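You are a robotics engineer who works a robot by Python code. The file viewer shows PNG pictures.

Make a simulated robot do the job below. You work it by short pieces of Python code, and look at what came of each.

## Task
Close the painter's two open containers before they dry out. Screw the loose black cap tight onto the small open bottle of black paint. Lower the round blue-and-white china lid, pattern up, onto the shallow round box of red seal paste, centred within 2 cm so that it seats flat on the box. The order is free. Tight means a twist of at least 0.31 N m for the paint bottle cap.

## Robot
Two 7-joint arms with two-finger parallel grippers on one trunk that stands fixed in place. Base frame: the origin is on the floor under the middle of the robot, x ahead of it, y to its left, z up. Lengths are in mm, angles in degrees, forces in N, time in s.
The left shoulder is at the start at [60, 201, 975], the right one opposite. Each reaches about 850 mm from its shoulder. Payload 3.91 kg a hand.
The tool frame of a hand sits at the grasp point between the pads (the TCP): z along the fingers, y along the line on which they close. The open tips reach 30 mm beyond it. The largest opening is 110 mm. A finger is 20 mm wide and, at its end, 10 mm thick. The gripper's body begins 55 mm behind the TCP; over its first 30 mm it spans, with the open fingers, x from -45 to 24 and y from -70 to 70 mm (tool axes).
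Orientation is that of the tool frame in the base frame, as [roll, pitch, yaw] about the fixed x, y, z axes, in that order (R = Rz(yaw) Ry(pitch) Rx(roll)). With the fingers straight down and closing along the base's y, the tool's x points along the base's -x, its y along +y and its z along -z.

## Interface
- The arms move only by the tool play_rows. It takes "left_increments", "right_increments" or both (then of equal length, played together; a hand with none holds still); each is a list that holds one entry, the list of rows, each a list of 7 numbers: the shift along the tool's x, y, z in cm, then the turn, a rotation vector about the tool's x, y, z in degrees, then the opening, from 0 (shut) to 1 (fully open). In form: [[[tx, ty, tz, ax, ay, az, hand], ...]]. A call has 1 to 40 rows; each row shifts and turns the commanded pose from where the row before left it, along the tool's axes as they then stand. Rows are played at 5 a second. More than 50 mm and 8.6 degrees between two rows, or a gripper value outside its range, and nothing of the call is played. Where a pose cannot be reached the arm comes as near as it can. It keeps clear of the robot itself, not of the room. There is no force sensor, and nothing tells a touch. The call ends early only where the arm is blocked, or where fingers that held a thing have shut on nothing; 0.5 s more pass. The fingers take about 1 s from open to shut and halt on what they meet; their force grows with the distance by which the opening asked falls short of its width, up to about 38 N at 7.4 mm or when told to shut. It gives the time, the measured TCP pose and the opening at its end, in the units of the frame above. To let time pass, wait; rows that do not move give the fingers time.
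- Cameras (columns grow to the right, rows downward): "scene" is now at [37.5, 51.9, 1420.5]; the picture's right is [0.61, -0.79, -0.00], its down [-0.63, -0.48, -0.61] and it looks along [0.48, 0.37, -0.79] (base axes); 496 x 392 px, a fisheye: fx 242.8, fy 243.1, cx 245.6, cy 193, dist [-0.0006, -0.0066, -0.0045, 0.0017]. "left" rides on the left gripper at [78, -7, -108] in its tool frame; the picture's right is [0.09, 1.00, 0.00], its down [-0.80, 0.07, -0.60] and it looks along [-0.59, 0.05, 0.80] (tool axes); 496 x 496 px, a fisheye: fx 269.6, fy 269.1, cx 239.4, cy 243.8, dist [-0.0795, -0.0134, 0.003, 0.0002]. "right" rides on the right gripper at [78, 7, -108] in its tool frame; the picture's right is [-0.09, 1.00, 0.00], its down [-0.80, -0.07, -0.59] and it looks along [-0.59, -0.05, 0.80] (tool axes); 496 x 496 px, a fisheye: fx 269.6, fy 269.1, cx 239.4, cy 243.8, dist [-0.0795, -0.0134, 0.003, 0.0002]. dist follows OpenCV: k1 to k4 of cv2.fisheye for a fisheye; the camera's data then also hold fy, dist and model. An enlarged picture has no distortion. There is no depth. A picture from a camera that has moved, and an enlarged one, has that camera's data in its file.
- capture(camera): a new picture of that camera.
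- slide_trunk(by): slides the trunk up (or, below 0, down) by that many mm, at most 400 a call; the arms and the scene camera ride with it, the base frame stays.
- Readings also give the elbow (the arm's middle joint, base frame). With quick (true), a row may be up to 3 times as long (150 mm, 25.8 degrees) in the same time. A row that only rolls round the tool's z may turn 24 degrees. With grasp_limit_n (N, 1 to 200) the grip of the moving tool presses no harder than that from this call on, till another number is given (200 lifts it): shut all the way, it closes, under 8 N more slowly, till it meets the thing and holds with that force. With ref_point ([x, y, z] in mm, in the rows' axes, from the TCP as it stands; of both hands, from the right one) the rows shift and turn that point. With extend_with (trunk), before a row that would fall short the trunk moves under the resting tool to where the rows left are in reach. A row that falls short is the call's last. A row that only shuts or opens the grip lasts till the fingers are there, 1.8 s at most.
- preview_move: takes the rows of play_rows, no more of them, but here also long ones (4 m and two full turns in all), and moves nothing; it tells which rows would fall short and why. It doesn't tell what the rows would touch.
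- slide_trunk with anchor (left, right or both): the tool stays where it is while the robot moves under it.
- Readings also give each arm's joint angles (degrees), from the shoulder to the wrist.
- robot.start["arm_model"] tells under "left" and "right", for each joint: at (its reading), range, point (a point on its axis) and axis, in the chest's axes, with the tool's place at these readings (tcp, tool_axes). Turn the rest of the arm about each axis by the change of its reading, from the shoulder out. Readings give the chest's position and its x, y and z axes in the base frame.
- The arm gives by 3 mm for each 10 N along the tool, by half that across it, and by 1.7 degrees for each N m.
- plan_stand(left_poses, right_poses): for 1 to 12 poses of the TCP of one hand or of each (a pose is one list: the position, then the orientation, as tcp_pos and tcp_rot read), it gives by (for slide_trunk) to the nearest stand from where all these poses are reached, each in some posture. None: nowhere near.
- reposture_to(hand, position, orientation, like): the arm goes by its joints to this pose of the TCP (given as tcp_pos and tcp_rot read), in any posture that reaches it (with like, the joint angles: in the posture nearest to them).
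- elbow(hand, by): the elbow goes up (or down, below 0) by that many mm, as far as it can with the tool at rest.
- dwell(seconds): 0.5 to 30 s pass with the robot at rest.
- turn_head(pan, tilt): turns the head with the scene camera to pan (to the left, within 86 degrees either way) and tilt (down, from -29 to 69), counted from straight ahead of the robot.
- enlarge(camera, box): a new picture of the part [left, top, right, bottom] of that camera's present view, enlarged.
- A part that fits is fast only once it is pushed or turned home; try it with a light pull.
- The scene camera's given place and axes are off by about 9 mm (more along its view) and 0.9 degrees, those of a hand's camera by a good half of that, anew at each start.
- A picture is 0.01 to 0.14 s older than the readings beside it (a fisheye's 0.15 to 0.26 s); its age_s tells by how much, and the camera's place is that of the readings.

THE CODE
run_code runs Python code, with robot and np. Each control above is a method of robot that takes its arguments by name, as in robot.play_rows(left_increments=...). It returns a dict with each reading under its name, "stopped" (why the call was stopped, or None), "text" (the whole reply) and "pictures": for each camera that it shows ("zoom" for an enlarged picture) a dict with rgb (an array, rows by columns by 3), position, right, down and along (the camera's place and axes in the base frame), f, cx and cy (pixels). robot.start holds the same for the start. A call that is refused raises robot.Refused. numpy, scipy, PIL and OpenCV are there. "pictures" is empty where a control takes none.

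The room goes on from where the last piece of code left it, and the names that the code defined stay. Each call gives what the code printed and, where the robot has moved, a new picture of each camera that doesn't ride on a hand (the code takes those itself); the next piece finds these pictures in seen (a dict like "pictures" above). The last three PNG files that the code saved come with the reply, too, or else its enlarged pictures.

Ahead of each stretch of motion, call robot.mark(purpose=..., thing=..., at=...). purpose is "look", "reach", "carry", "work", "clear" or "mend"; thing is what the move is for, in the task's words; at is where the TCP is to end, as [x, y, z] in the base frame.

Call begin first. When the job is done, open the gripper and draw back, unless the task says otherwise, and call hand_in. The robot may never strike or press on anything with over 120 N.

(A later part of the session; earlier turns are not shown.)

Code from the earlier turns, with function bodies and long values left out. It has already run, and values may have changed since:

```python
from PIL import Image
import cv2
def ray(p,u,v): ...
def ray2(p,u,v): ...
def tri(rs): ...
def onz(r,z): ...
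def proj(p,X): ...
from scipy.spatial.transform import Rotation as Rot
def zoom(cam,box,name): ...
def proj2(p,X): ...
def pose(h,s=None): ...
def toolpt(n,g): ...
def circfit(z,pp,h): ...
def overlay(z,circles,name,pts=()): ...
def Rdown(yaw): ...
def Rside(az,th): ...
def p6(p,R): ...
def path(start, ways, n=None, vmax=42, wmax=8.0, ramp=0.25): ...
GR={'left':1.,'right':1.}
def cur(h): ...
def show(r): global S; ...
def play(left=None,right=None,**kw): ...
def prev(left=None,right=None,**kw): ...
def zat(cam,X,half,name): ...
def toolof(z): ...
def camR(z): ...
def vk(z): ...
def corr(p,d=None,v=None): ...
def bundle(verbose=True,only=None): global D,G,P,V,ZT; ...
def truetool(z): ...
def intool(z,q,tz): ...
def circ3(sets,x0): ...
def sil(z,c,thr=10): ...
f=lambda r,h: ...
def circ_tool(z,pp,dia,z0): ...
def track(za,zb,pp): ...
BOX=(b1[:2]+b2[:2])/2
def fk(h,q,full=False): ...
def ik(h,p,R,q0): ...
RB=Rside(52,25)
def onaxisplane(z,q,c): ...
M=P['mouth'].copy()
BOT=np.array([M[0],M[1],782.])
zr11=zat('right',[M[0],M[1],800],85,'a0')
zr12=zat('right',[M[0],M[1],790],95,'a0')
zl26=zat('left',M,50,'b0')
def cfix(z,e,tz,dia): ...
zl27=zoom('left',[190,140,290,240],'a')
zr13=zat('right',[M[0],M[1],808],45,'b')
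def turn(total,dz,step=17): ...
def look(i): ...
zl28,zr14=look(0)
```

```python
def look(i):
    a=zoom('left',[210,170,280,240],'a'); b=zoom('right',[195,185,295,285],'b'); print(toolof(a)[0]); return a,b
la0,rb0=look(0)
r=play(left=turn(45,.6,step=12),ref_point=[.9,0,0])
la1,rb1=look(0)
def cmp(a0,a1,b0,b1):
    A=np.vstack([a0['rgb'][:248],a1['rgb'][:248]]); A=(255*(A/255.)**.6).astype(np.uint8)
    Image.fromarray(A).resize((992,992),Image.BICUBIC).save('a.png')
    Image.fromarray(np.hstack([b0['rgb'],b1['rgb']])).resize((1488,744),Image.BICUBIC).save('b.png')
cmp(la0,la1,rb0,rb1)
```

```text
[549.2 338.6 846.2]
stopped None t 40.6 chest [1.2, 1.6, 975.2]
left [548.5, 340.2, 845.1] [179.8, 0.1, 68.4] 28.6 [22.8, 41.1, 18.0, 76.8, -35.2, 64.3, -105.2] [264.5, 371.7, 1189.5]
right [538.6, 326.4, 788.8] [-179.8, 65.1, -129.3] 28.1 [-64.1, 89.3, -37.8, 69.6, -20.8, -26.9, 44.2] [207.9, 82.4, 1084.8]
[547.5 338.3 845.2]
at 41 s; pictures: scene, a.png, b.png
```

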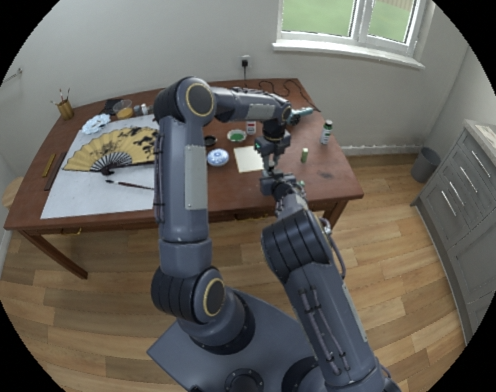

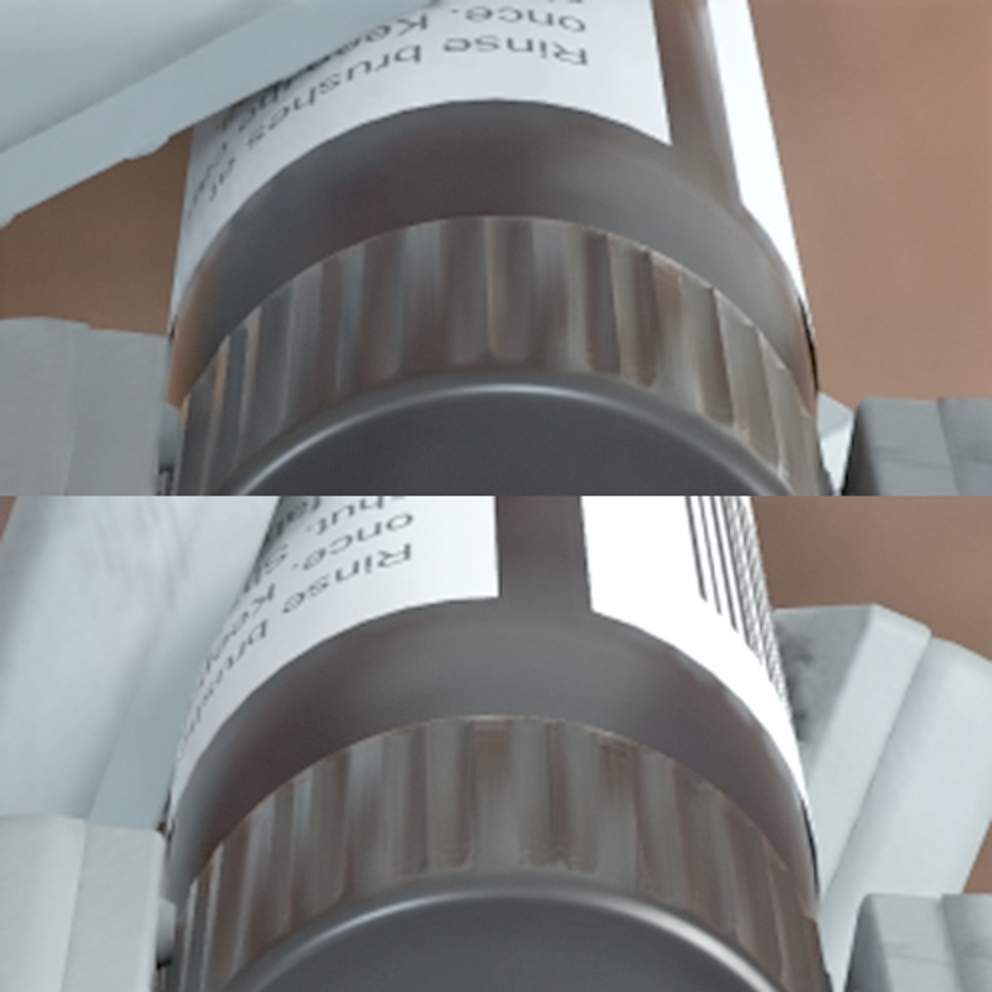

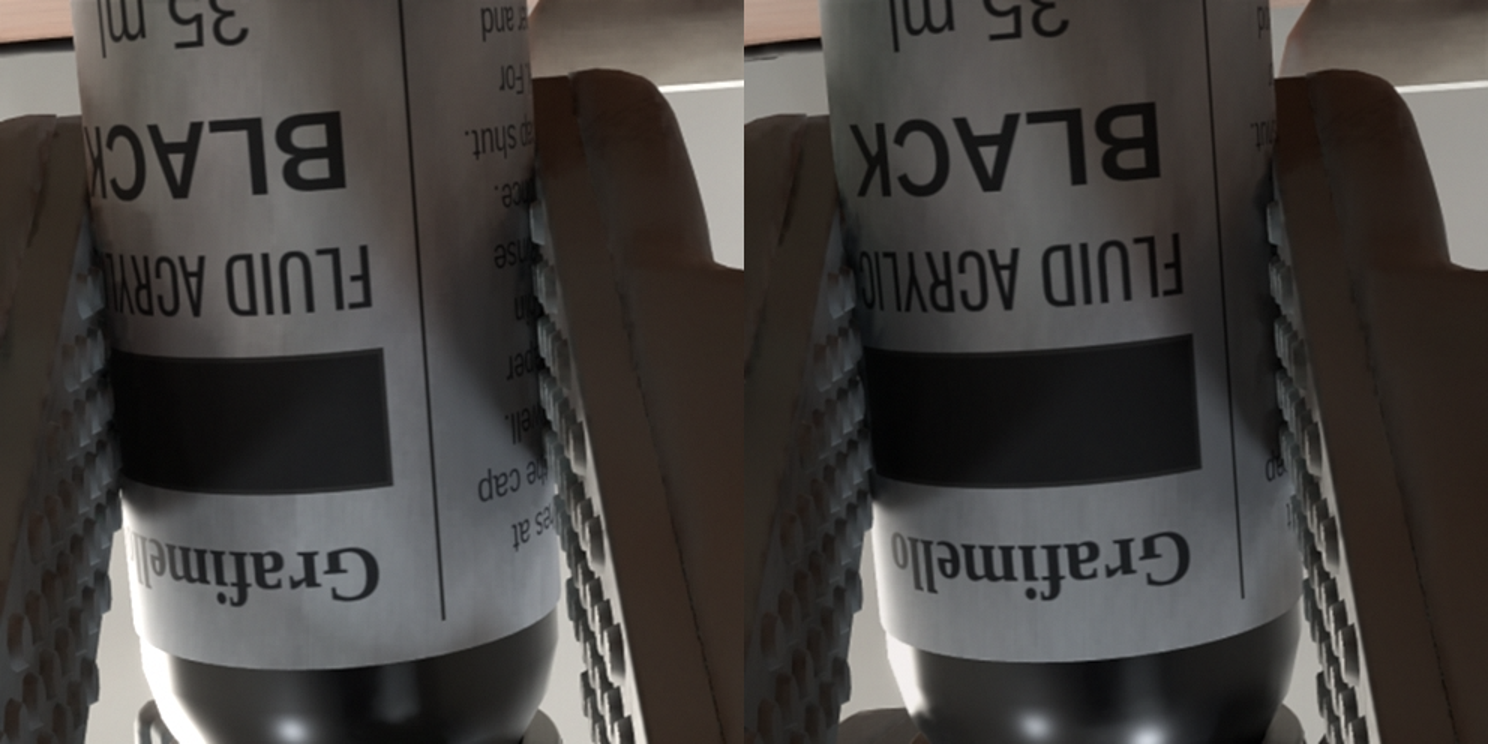

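```python
zr15=zat('right',[M[0],M[1],790],95,'b')
Image.fromarray(zr12['rgb']).resize((992,992),Image.BICUBIC).save('a.png')
for z in (zr11,zr12,zr13,zr14,zr15): print(np.round(Rot.from_matrix(toolof(z)[1]@RB.T).as_rotvec(degrees=True),2).tolist(),toolof(z)[0])
zs14=zat('scene',[M[0],M[1],810],22,'c')
```

```text
[-0.03, 0.13, -0.1] [537.6 327.  788.9]
[-0.0, 0.0, -0.12] [539.3 328.  787.3]
[0.01, 0.13, -0.19] [539.7 327.8 787.4]
[-0.08, -0.03, -0.79] [538.1 326.8 787.7]
[-0.01, -0.07, -1.5] [537.6 327.6 787.8]
at 41 s; pictures: b.png, a.png, c.png
```

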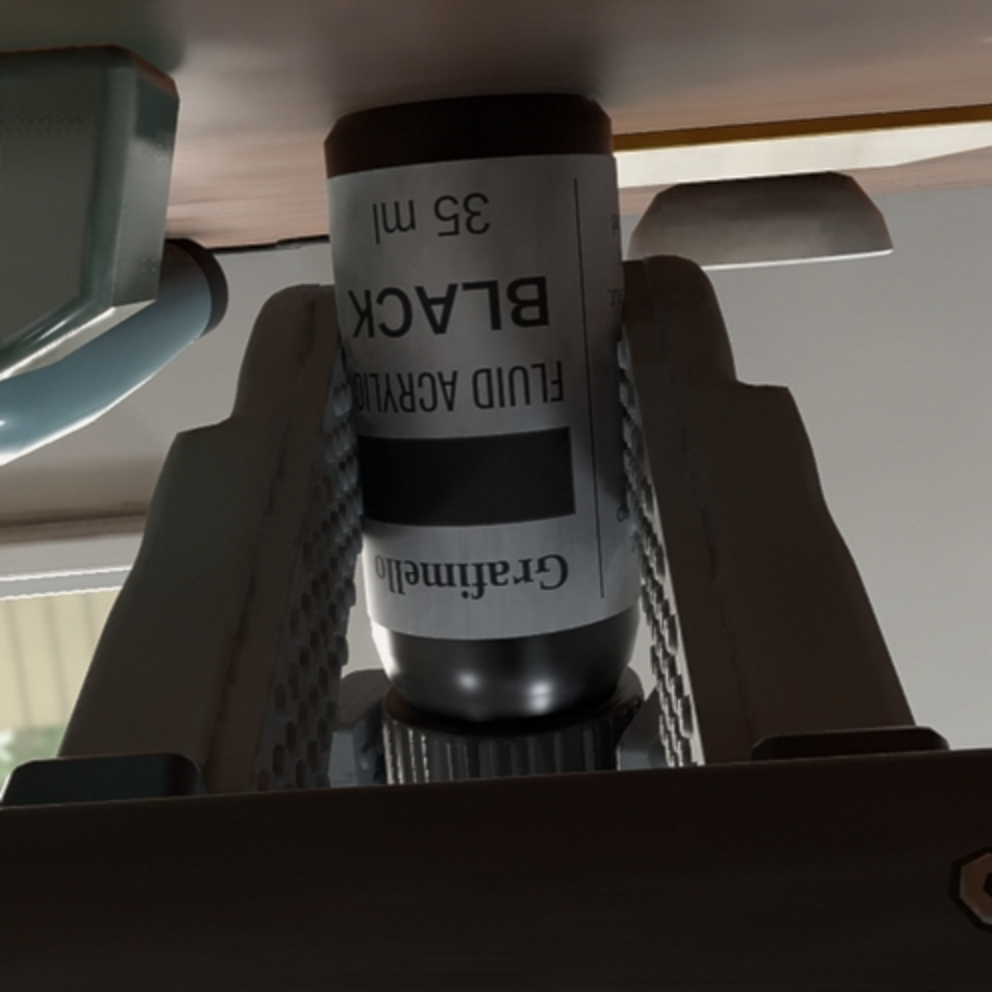

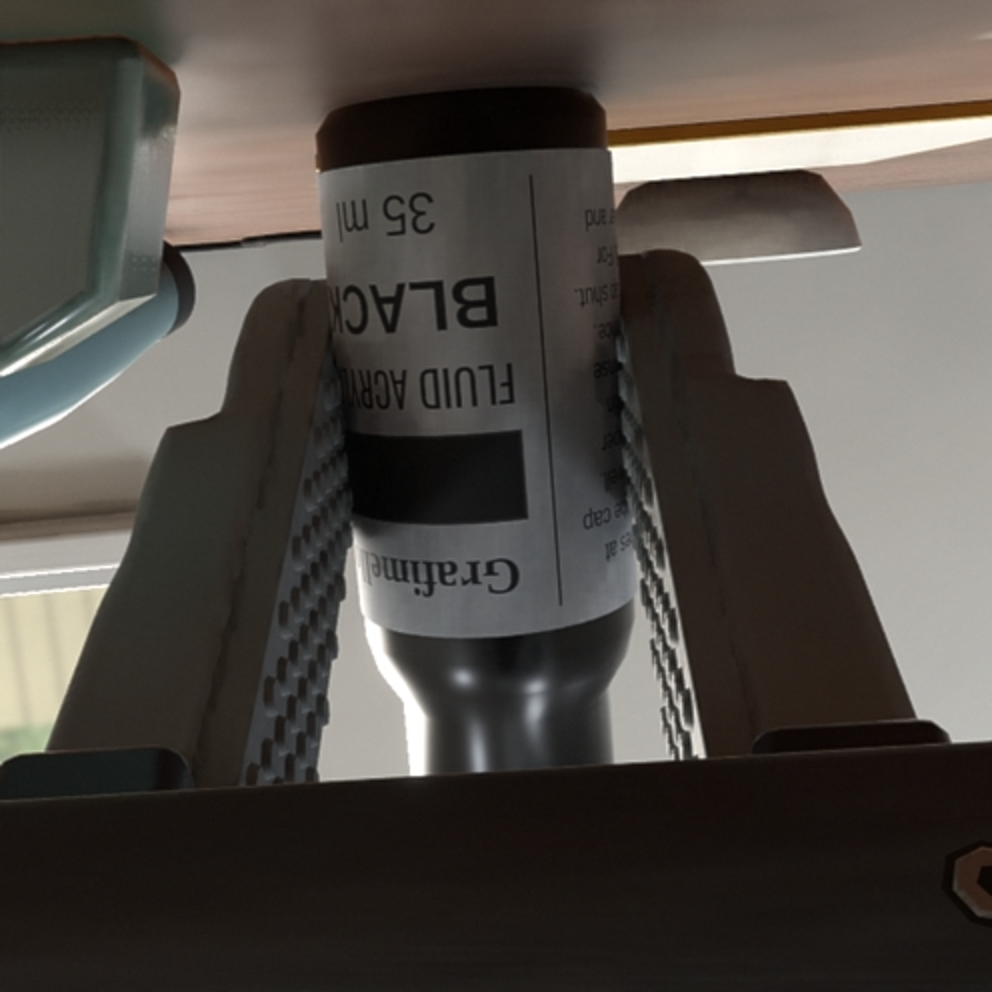

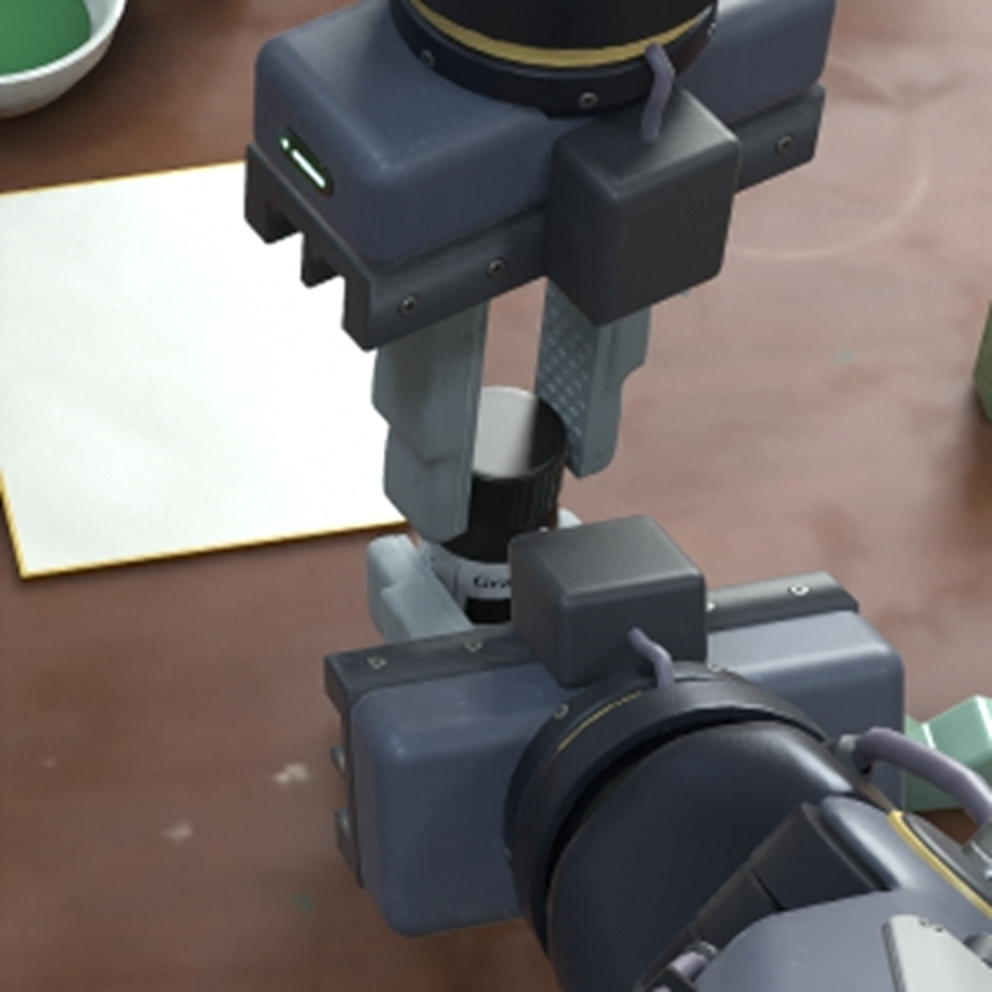

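```python
for z,y in ((zl26,188),(zl27,188),(la0,188-255),(la1,188-300)): print(np.round(Rot.from_matrix(toolof(z)[1]@Rdown(y).T).as_rotvec(degrees=True),2).tolist())
for q,y in (([-17.2,46.2,-49.6,76.0,16.4,62.9,161.6],188),([-15.7,48.3,-48.6,76.9,17.5,60.1,160.9],188),([16.1,40.4,7.4,76.3,-28.0,62.7,-64.1],-67),([22.8,41.1,18.0,76.8,-35.2,64.3,-105.2],-112)):
    print('fk',np.round(Rot.from_matrix(fk('left',q)[1]@Rdown(y).T).as_rotvec(degrees=True),2).tolist())
for z,q in ((la0,(670,143)),(la1,(499,597-496))):
    X=intool(z,q,43.3); print(X,np.degrees(np.arctan2(X[1],X[0]-1)))
zs15=zoom('scene',[238,105,266,139],'a')
zl29=zoom('left',[130,60,370,300],'b')
```

```text
[0.08, -0.3, -0.02]
[-0.05, -0.15, -0.05]
[-0.01, 0.25, 0.71]
[-0.15, -0.25, 0.37]
fk [0.03, -0.37, -0.07]
fk [0.04, -0.11, -0.01]
fk [0.09, 0.14, 0.63]
fk [-0.2, -0.32, 0.4]
[14.9  6.8 43.3] 25.969823504947847
[16.2 -1.1 43.3] -4.239246893404612
at 41 s; pictures: a.png, b.png
```

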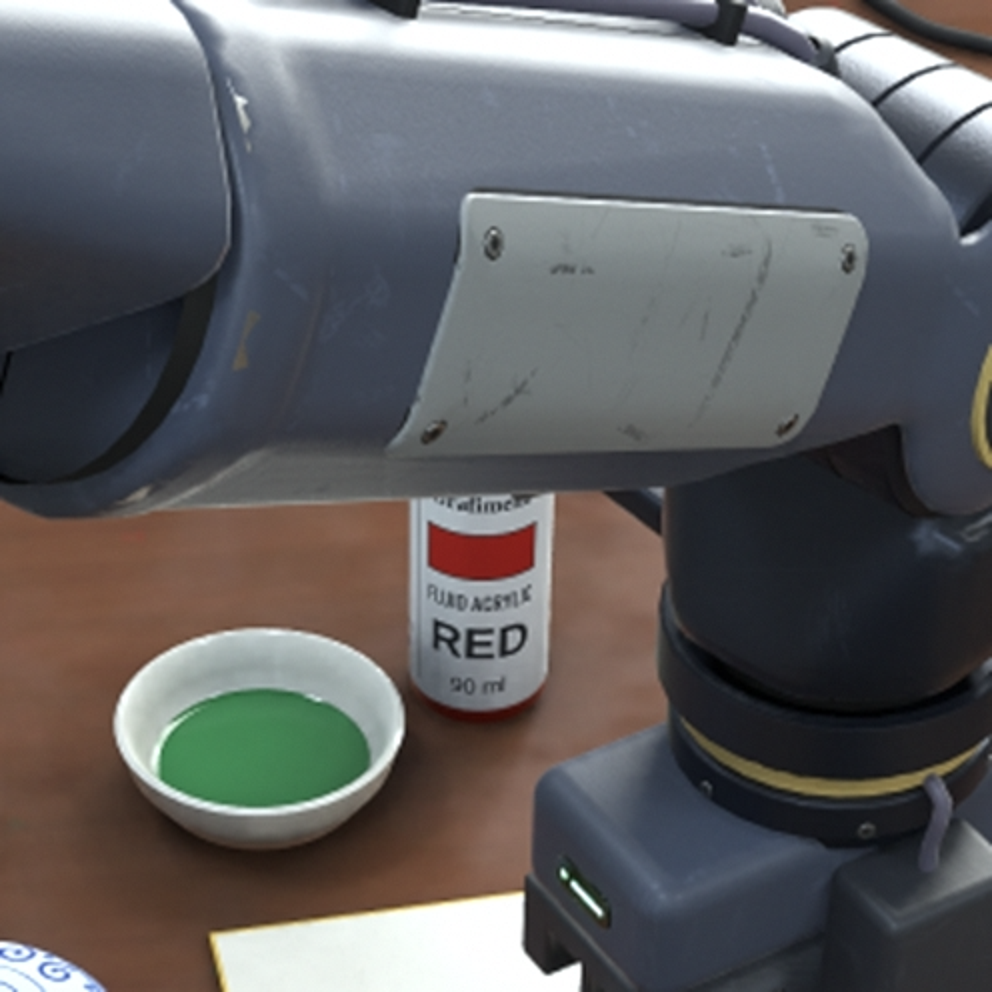

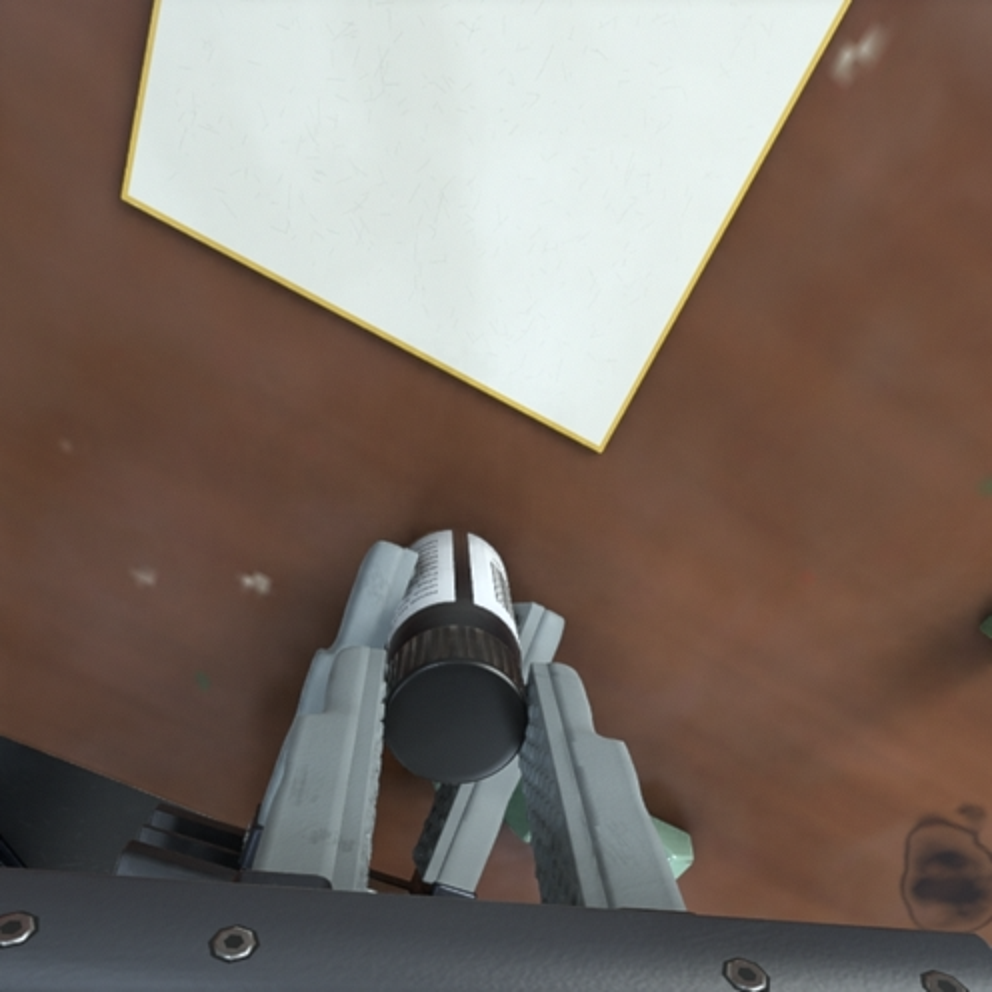

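```python
zr16=zat('right',[M[0],M[1],808],45,'c')
def rect(z,s=25):
    # view on the vertical plane through the bottle's near side, in the right tool's frame
    p,R=toolof(z); up=R@(RB.T@[0,0,1.]); fw=R@(RB.T@[np.cos(np.radians(52)),np.sin(np.radians(52)),0]); la=R[:,1]
    o=p+15*R[:,2]-15*fw
    a,h=np.meshgrid(np.arange(16,-16,-1/s),np.arange(38,8,-1/s))
    X=o+a.reshape(-1,1)*la+h.reshape(-1,1)*up
    uv=proj(corr(z,v=np.zeros(6)),X).reshape(*a.shape,2).astype(np.float32)
    return (255*(cv2.remap(z['rgb'],uv[...,0],uv[...,1],cv2.INTER_CUBIC)/255.)**.5).astype(np.uint8)
Image.fromarray(np.hstack([rect(zr14),rect(zr16)])).save('a.png')
zl30=zoom('left',[190,140,290,240],'c')
for z in (zl27,zl28,zl30):
    g=z['rgb'][170:300,266:280].astype(float).mean((1,2)); d=np.diff(g); i=np.argmin(d[:45]); w=-d[i-2:i+3]
    print('label edge',170+(np.arange(i-2,i+3)*w).sum()/w.sum(), 'cap far edge',np.argmax(np.abs(np.diff(z['rgb'][480:,266:280,0].astype(float).mean(1))))+480)
Image.fromarray((255*(np.hstack([z['rgb'][170:310,220:330] for z in (zl27,zl28,zl30)])/255.)**.6).astype(np.uint8)).resize((1320,560),Image.BICUBIC).save('b.png')
```

```text
label edge 185.31888390632784 cap far edge 492
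label edge 195.22847682119206 cap far edge 492
label edge 195.92914139802107 cap far edge 494
at 41 s; pictures: a.png, c.png, b.png
```

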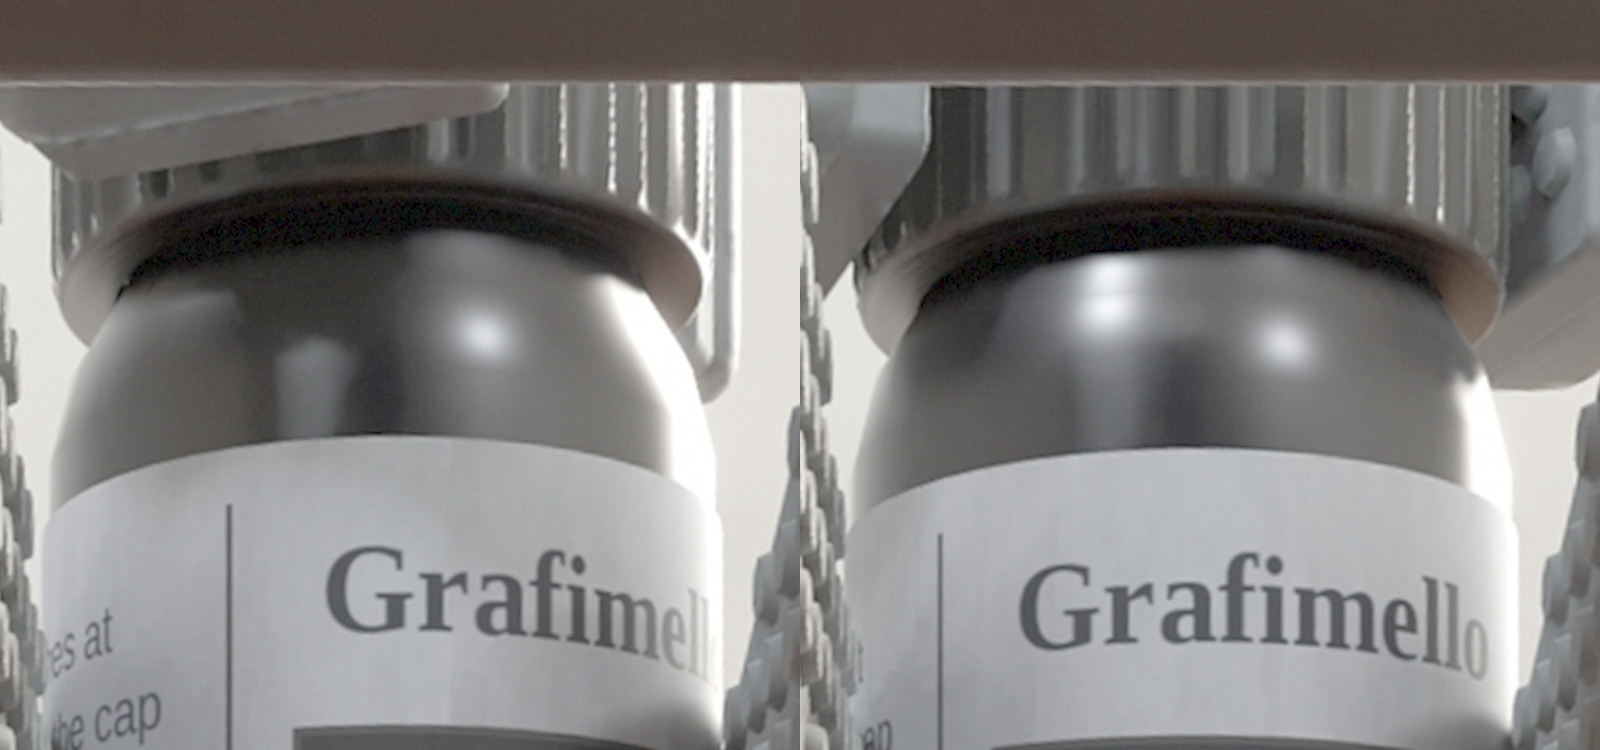

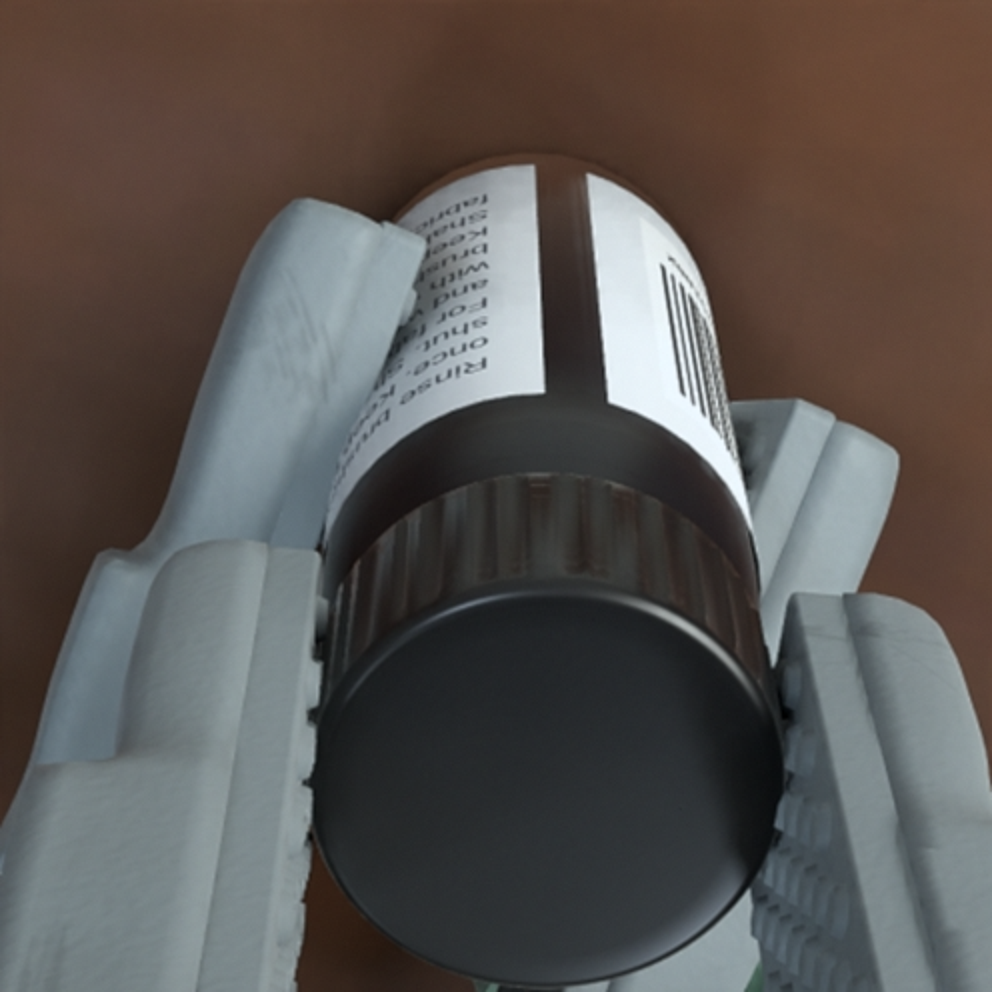

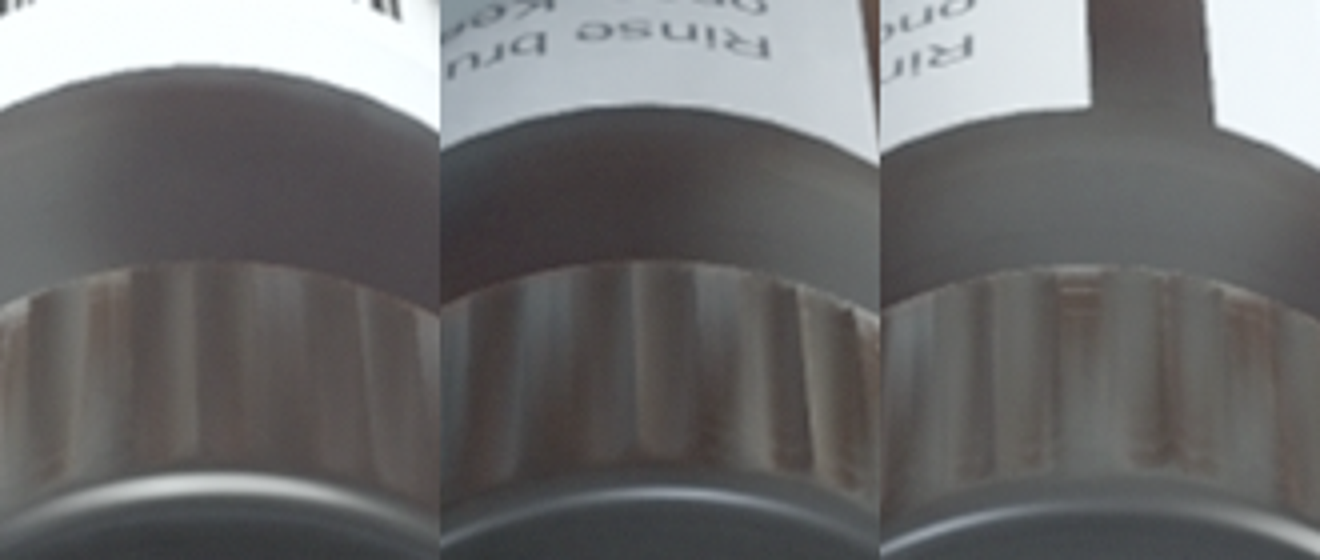

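```python
robot.mark(purpose='clear',thing='loose black cap',at=[548,339,945])
L=[[0,0,0,0,0,0,.55]]+[[0,0,-v,0,0,0,g] for v,g in zip((1,2.2,3,2.6,1.2),(.55,.6,.7,.8,.8))]
r=play(left=L)
robot.mark(purpose='clear',thing='small open bottle of black paint',at=[float(v) for v in BOT-135*RB[:,2]])
r=play(right=[[0,0,0,0,0,0,.55]]+[[0,0,-v,0,0,0,g] for v,g in zip((1,2,3,3,2,1),(.55,.55,.6,.7,.8,.8))])
zr17=zat('right',[530,420,785],65,'a')
Image.open('a.png').rotate(180).save('a.png')
zs16=zoom('scene',[150,100,340,230],'b')
zl31=zat('left',[*BOX,780],45,'c0')
overlay(zl31,[((*BOX,769),83.4)],'c',[[*BOX,788.5]])
for n in 'abc': Image.open(n+'.png').save(n+'.png')
```

```text
stopped None t 42.8 chest [1.1, 1.5, 975.1]
left [547.0, 339.5, 944.0] [179.8, 0.1, 68.4] 87.6 [19.7, 34.4, 19.9, 70.0, -31.8, 77.7, -107.8] [240.6, 357.8, 1214.3]
right [538.1, 326.8, 787.3] [-179.8, 65.1, -127.8] 28.1 [-63.2, 88.9, -37.1, 69.6, -23.1, -27.9, 44.5] [214.8, 81.3, 1084.2]
stopped None t 45.3 chest [1.0, 1.3, 975.4]
left [547.2, 338.6, 943.5] [179.8, 0.1, 68.5] 87.6 [19.8, 34.5, 19.9, 69.9, -31.8, 77.6, -107.8] [240.6, 357.8, 1214.3]
right [469.8, 242.1, 839.7] [-179.9, 65.0, -127.9] 88.3 [-72.9, 74.7, -41.5, 99.8, -21.5, -41.1, 41.0] [153.6, 58.6, 1166.4]
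at 45 s; pictures: scene, a.png, b.png, c.png
```

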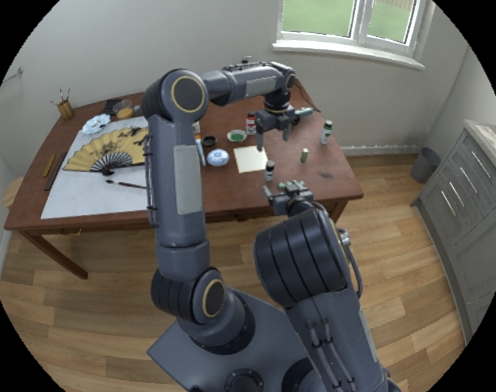

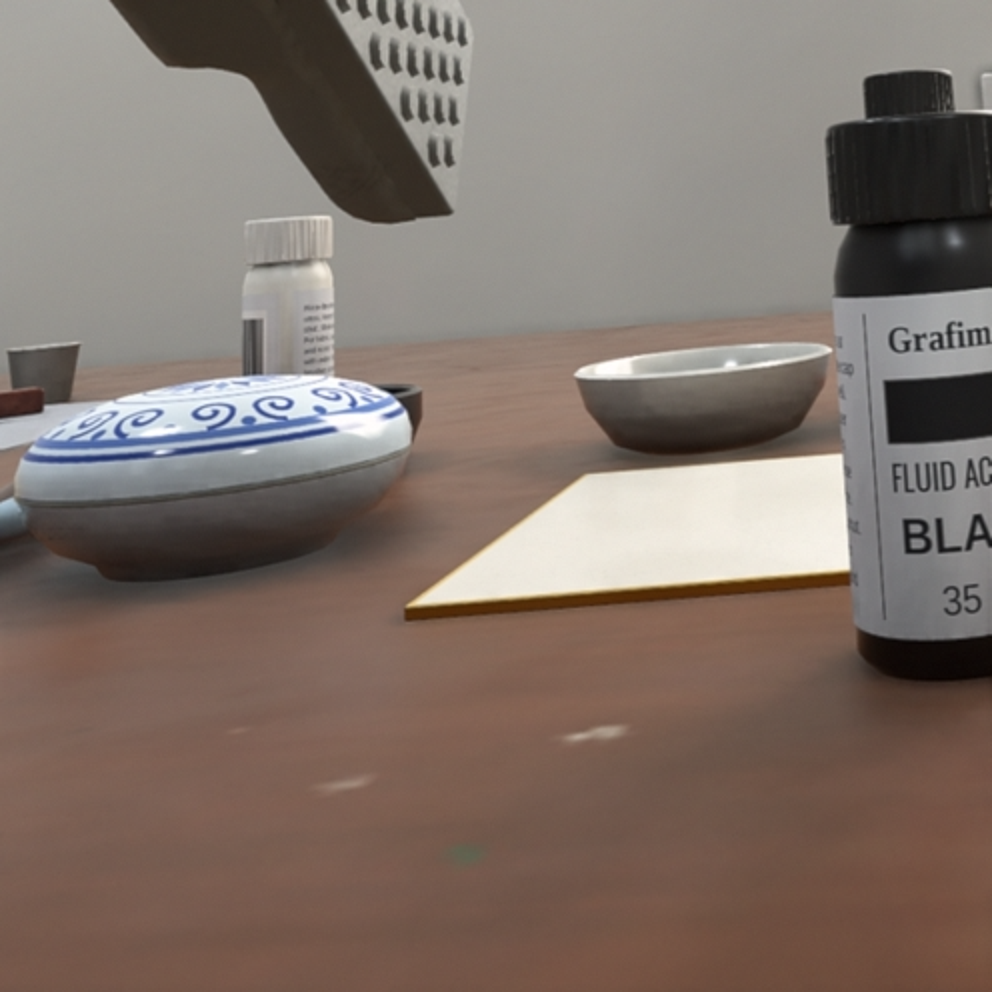

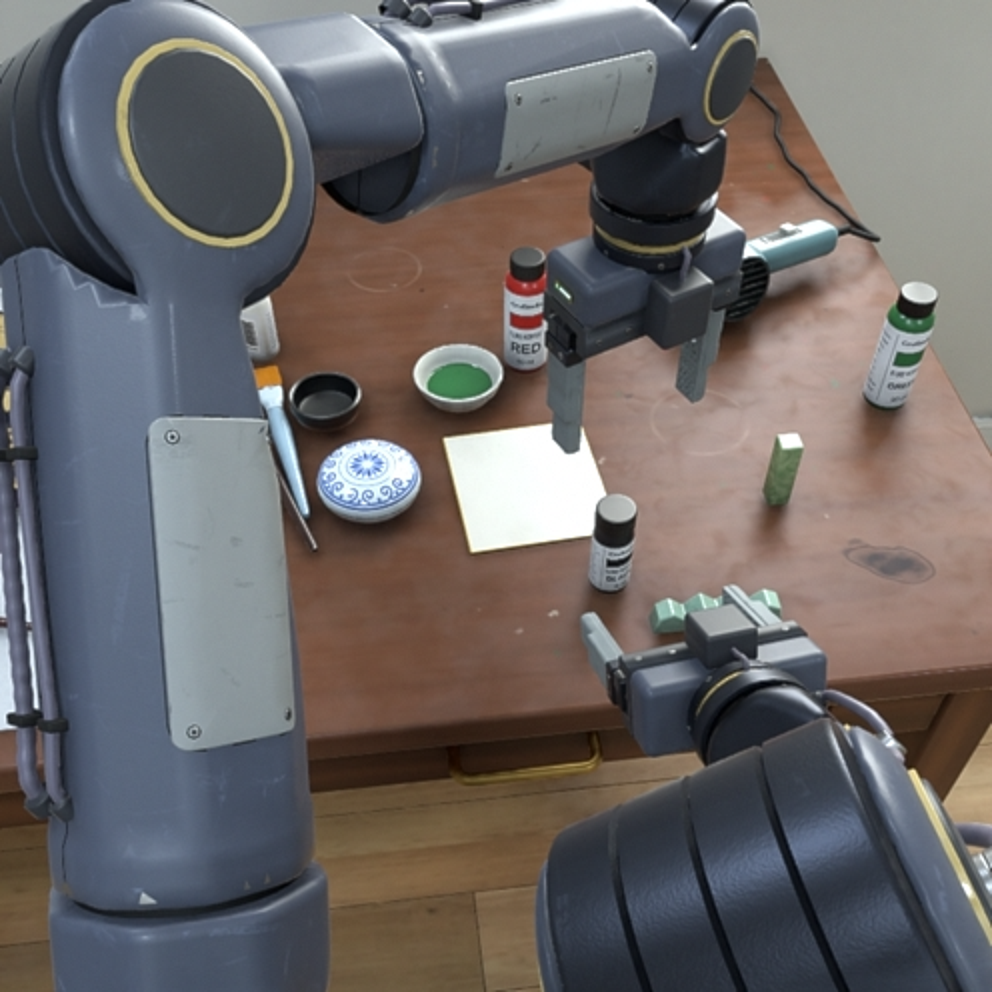

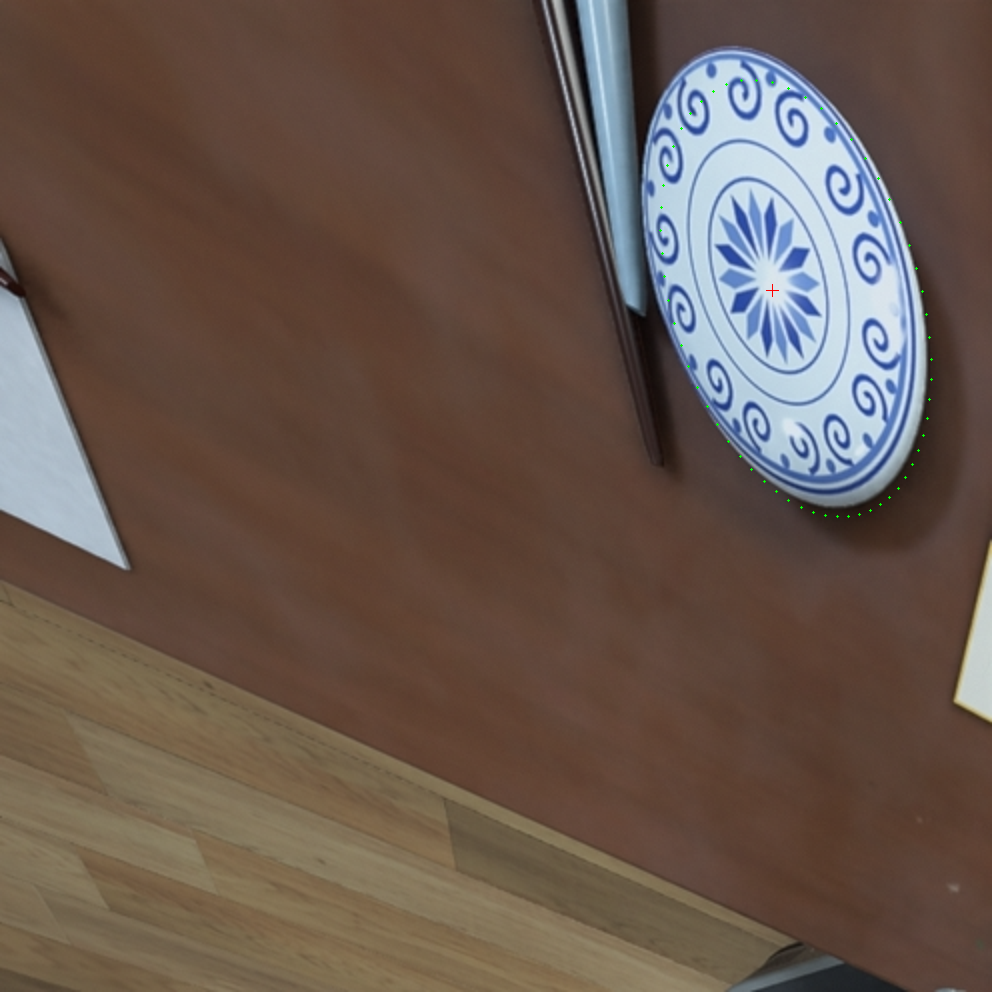

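Request:
hand_in()

```text
Handed in.
```

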